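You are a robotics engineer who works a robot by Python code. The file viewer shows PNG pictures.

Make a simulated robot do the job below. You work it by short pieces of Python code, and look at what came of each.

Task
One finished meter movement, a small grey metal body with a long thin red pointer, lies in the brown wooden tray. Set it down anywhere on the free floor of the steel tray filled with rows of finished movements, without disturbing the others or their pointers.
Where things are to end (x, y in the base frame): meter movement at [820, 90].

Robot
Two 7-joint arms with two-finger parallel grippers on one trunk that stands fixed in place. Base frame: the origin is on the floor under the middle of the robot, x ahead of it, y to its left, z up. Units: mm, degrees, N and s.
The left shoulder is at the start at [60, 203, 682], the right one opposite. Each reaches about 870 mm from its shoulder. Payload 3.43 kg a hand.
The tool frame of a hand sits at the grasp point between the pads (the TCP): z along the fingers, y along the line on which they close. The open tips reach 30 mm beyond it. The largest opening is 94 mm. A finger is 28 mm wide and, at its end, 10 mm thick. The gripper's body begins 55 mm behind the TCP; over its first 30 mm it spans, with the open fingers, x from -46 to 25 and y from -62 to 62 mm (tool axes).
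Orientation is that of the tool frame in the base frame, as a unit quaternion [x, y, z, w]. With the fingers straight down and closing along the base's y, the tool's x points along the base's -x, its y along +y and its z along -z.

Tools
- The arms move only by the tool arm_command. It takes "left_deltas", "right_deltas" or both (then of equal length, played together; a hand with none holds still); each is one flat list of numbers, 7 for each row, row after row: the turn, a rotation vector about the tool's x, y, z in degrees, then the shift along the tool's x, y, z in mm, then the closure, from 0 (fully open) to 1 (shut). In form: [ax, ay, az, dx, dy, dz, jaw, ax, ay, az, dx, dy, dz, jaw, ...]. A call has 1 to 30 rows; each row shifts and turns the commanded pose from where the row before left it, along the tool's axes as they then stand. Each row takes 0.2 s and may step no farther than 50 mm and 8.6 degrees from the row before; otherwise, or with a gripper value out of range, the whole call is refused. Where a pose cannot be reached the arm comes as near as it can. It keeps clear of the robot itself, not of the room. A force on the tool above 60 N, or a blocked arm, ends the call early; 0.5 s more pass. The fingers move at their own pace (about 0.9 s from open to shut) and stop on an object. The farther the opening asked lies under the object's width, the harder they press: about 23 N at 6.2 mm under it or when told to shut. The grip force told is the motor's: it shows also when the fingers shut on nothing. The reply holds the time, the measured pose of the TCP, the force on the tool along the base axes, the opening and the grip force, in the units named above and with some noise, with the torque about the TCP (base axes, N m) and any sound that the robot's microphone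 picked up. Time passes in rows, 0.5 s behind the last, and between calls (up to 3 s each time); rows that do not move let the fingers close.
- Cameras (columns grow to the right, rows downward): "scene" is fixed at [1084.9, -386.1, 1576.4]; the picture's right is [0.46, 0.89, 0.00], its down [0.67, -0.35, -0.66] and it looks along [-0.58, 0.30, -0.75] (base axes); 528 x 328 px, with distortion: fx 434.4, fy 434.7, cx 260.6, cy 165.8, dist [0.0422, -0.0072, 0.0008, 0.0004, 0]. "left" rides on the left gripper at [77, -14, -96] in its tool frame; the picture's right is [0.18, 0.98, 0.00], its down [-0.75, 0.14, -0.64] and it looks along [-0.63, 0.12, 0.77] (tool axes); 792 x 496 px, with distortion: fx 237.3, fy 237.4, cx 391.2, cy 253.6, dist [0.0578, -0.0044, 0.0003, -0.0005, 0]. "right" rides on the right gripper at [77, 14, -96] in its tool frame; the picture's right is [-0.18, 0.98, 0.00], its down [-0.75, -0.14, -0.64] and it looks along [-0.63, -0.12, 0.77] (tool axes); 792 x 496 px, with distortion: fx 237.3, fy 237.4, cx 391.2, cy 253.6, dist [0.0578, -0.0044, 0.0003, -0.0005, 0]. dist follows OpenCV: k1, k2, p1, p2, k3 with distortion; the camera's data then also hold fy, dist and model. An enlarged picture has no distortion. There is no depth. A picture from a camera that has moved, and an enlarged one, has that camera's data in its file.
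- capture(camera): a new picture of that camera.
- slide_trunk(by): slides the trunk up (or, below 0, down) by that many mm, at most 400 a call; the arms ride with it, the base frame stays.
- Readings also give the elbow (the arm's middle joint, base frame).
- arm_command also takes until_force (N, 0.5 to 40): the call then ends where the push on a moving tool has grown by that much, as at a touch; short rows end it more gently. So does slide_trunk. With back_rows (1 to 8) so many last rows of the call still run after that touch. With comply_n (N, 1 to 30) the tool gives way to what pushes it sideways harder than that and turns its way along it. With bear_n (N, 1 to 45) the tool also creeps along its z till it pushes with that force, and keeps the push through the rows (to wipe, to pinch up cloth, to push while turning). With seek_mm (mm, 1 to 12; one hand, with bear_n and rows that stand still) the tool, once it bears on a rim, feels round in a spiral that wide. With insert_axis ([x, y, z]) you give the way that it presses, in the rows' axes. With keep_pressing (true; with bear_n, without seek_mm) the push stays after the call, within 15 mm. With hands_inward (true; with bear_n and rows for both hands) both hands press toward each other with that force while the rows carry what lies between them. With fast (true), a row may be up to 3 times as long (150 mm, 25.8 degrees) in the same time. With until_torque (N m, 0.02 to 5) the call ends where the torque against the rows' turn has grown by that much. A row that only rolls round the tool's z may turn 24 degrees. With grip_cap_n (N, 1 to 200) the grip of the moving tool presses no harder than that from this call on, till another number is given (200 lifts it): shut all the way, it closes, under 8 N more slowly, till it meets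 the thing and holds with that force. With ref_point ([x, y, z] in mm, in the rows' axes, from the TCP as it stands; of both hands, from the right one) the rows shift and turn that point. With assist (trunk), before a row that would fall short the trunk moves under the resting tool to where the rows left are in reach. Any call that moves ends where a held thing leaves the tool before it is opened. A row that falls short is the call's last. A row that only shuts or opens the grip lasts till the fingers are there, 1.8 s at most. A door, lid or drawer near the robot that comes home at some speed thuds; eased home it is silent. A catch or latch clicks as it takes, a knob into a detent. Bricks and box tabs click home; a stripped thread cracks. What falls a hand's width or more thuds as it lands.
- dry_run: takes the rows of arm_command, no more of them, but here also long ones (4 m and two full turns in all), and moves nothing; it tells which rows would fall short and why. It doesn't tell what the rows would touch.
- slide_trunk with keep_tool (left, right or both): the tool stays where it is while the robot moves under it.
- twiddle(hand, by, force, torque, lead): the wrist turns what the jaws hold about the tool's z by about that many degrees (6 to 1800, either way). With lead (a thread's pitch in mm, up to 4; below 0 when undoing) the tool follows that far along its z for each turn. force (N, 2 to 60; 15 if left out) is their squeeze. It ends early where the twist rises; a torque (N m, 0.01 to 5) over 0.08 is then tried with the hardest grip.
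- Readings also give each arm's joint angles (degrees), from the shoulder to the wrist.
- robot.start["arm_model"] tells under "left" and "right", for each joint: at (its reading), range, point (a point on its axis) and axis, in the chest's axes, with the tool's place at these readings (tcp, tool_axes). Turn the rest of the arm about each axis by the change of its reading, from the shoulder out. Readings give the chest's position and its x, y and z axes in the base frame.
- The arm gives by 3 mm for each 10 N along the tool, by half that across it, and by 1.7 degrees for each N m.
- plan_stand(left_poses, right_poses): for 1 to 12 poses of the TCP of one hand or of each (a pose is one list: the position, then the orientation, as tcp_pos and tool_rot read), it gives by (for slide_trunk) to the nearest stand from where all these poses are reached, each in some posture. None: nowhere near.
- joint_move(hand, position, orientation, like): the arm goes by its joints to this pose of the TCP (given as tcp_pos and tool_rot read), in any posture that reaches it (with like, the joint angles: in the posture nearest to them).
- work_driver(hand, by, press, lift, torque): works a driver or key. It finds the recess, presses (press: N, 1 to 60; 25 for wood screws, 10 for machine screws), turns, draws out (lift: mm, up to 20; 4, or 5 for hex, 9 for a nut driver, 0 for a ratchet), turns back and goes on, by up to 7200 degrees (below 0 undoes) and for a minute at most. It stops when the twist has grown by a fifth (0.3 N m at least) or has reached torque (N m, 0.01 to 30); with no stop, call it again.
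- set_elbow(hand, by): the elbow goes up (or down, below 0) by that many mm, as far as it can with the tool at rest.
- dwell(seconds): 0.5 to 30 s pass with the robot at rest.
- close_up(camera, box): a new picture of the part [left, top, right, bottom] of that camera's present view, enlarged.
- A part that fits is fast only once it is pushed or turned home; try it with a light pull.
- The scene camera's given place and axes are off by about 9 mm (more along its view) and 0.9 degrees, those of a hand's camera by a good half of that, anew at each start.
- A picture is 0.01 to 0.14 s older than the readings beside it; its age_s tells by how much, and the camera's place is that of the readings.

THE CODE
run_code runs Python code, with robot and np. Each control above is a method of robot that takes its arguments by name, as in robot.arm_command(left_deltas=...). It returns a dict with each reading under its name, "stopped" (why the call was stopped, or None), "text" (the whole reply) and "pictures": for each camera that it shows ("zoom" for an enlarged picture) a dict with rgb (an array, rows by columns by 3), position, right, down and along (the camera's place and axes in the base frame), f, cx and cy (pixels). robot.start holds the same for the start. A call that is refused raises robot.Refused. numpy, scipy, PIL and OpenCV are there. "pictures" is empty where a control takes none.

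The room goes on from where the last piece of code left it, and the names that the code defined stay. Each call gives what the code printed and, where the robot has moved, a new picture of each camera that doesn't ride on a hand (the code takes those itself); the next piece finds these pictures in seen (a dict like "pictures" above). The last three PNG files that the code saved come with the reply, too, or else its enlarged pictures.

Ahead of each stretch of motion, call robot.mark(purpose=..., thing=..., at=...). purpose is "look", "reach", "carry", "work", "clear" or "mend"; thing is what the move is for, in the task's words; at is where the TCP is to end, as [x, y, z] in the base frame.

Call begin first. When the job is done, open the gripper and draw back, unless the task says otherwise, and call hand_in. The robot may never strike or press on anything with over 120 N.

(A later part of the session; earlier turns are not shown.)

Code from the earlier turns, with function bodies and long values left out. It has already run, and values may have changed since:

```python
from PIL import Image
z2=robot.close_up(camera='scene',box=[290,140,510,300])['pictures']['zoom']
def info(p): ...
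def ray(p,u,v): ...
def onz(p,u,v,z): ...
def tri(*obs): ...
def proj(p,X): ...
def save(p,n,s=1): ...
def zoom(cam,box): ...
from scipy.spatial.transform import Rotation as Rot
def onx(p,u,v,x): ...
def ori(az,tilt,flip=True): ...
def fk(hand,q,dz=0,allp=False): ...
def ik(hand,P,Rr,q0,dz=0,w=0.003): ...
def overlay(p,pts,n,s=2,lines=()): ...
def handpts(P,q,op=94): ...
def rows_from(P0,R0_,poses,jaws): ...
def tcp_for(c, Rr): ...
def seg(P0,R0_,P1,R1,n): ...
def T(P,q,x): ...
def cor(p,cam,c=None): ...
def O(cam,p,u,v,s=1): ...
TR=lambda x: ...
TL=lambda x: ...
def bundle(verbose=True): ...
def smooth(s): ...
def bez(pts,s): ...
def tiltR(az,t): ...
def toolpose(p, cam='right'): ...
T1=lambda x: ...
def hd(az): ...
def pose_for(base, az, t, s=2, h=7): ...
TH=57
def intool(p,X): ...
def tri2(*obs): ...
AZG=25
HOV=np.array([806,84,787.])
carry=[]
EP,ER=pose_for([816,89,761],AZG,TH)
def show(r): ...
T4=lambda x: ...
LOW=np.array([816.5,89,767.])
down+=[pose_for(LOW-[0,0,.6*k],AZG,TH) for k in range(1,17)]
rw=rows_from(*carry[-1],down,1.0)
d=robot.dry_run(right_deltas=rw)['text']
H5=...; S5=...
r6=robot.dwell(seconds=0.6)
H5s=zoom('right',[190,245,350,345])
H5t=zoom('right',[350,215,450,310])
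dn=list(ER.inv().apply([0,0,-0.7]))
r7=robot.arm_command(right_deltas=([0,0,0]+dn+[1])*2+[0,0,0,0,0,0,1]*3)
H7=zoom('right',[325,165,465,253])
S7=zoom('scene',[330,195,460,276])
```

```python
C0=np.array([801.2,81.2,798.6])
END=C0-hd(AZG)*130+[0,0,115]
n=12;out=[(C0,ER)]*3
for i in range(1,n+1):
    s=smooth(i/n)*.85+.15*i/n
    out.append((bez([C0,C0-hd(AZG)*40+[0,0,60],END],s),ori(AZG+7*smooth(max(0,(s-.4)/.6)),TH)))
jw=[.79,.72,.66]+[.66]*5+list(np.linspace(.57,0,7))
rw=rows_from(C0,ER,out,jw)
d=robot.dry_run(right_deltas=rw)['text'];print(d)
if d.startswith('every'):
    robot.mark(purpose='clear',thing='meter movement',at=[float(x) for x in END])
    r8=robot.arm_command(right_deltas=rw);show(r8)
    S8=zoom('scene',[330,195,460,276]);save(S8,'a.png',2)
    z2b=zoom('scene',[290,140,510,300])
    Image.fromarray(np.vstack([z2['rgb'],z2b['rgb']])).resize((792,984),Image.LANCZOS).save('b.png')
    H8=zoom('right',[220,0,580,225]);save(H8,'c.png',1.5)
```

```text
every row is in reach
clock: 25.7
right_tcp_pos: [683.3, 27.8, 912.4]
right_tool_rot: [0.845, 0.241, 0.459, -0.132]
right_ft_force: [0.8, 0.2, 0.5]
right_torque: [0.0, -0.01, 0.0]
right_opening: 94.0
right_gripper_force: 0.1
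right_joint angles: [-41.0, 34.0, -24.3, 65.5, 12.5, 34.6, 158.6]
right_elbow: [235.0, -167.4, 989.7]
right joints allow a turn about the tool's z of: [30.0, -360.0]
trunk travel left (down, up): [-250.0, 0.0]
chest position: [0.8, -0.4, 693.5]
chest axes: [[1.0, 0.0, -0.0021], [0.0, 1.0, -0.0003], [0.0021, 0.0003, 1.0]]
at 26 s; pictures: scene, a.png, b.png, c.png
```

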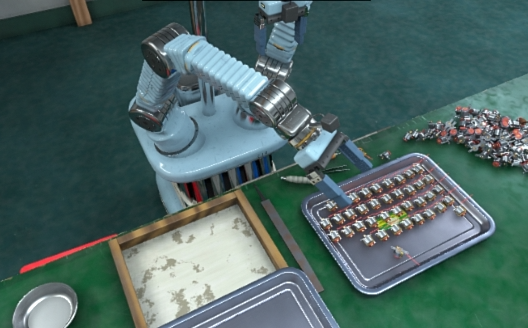

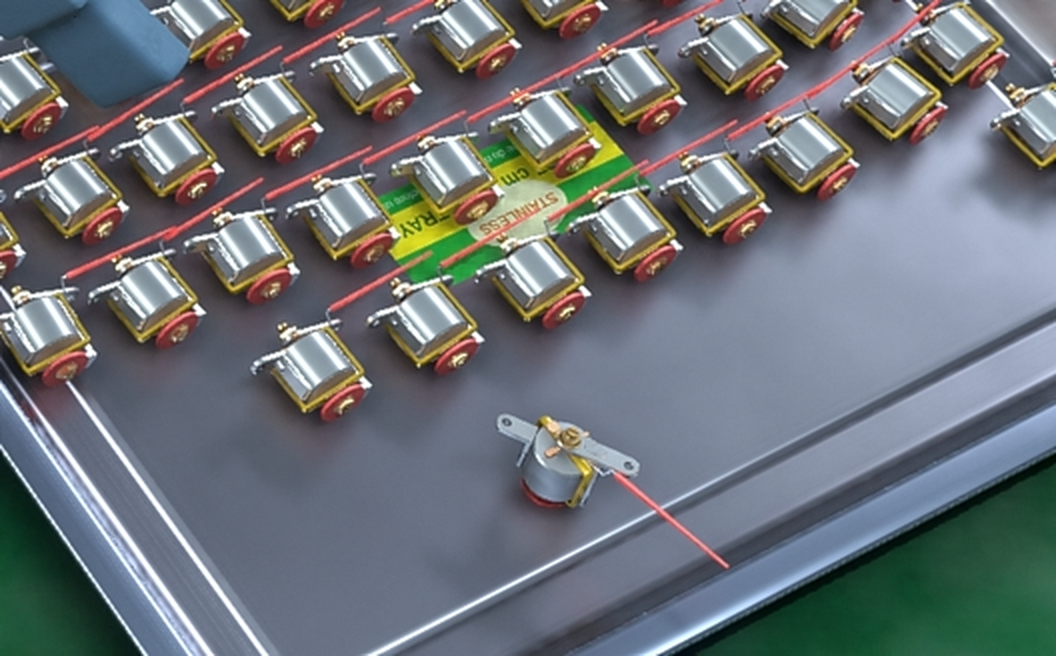

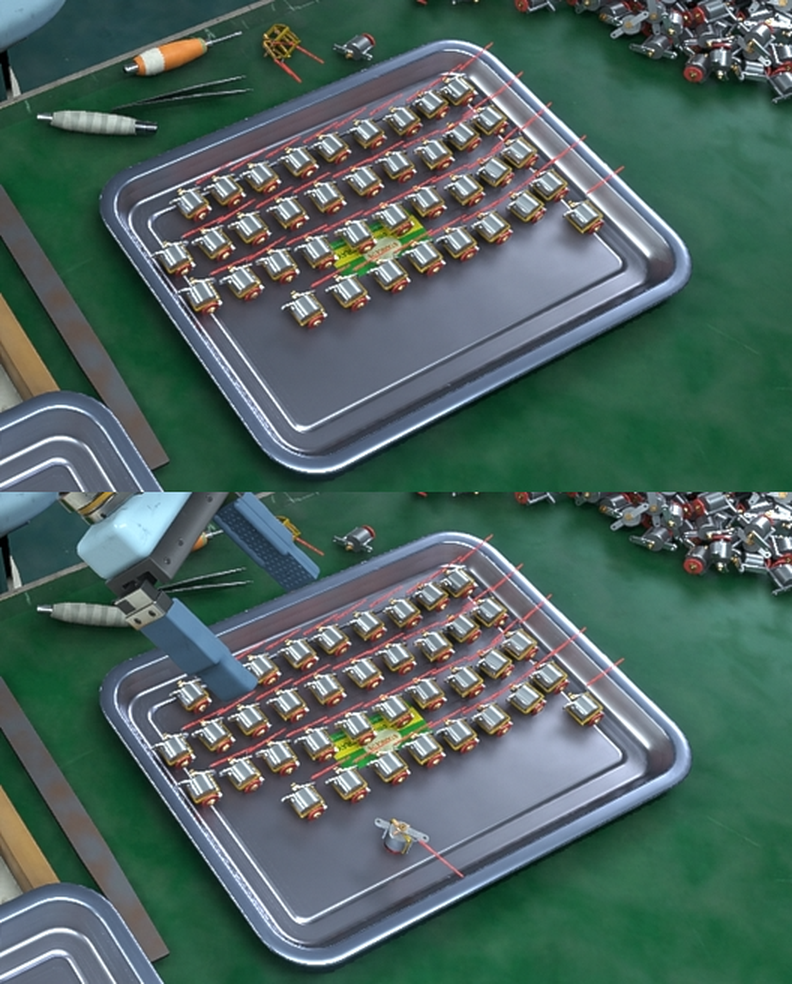

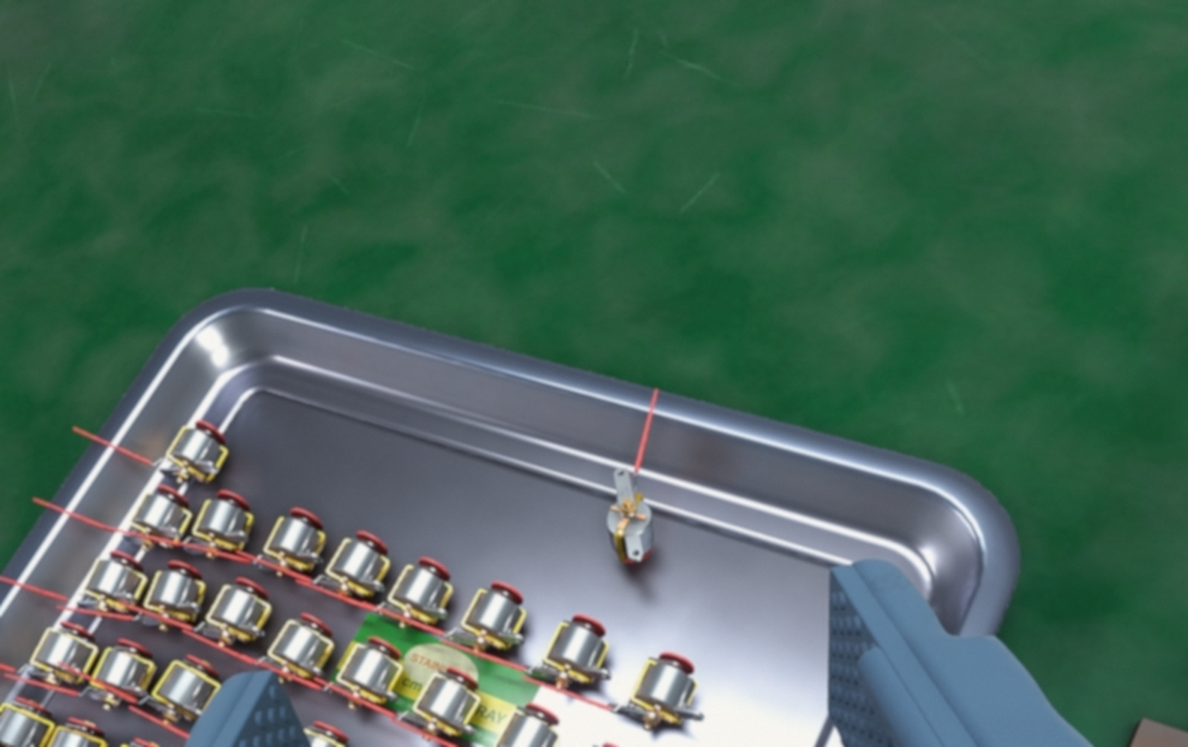

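```python
print('screw',tri2(O('right',H8,629,508,1.5),O('scene',S8,572,432,2)))
print('pointer tip',tri2(O('right',H8,656,390,1.5),O('scene',S8,728,567,2)))
```

```text
screw (array([815.7,  86.6, 789.2]), [0.5, 0.5])
pointer tip (array([863. ,  97.1, 789.6]), [0.4, 0.4])
at 26 s; pictures: none, as the robot has not moved
```

Request:
hand_in()

```text
Handed in.
```

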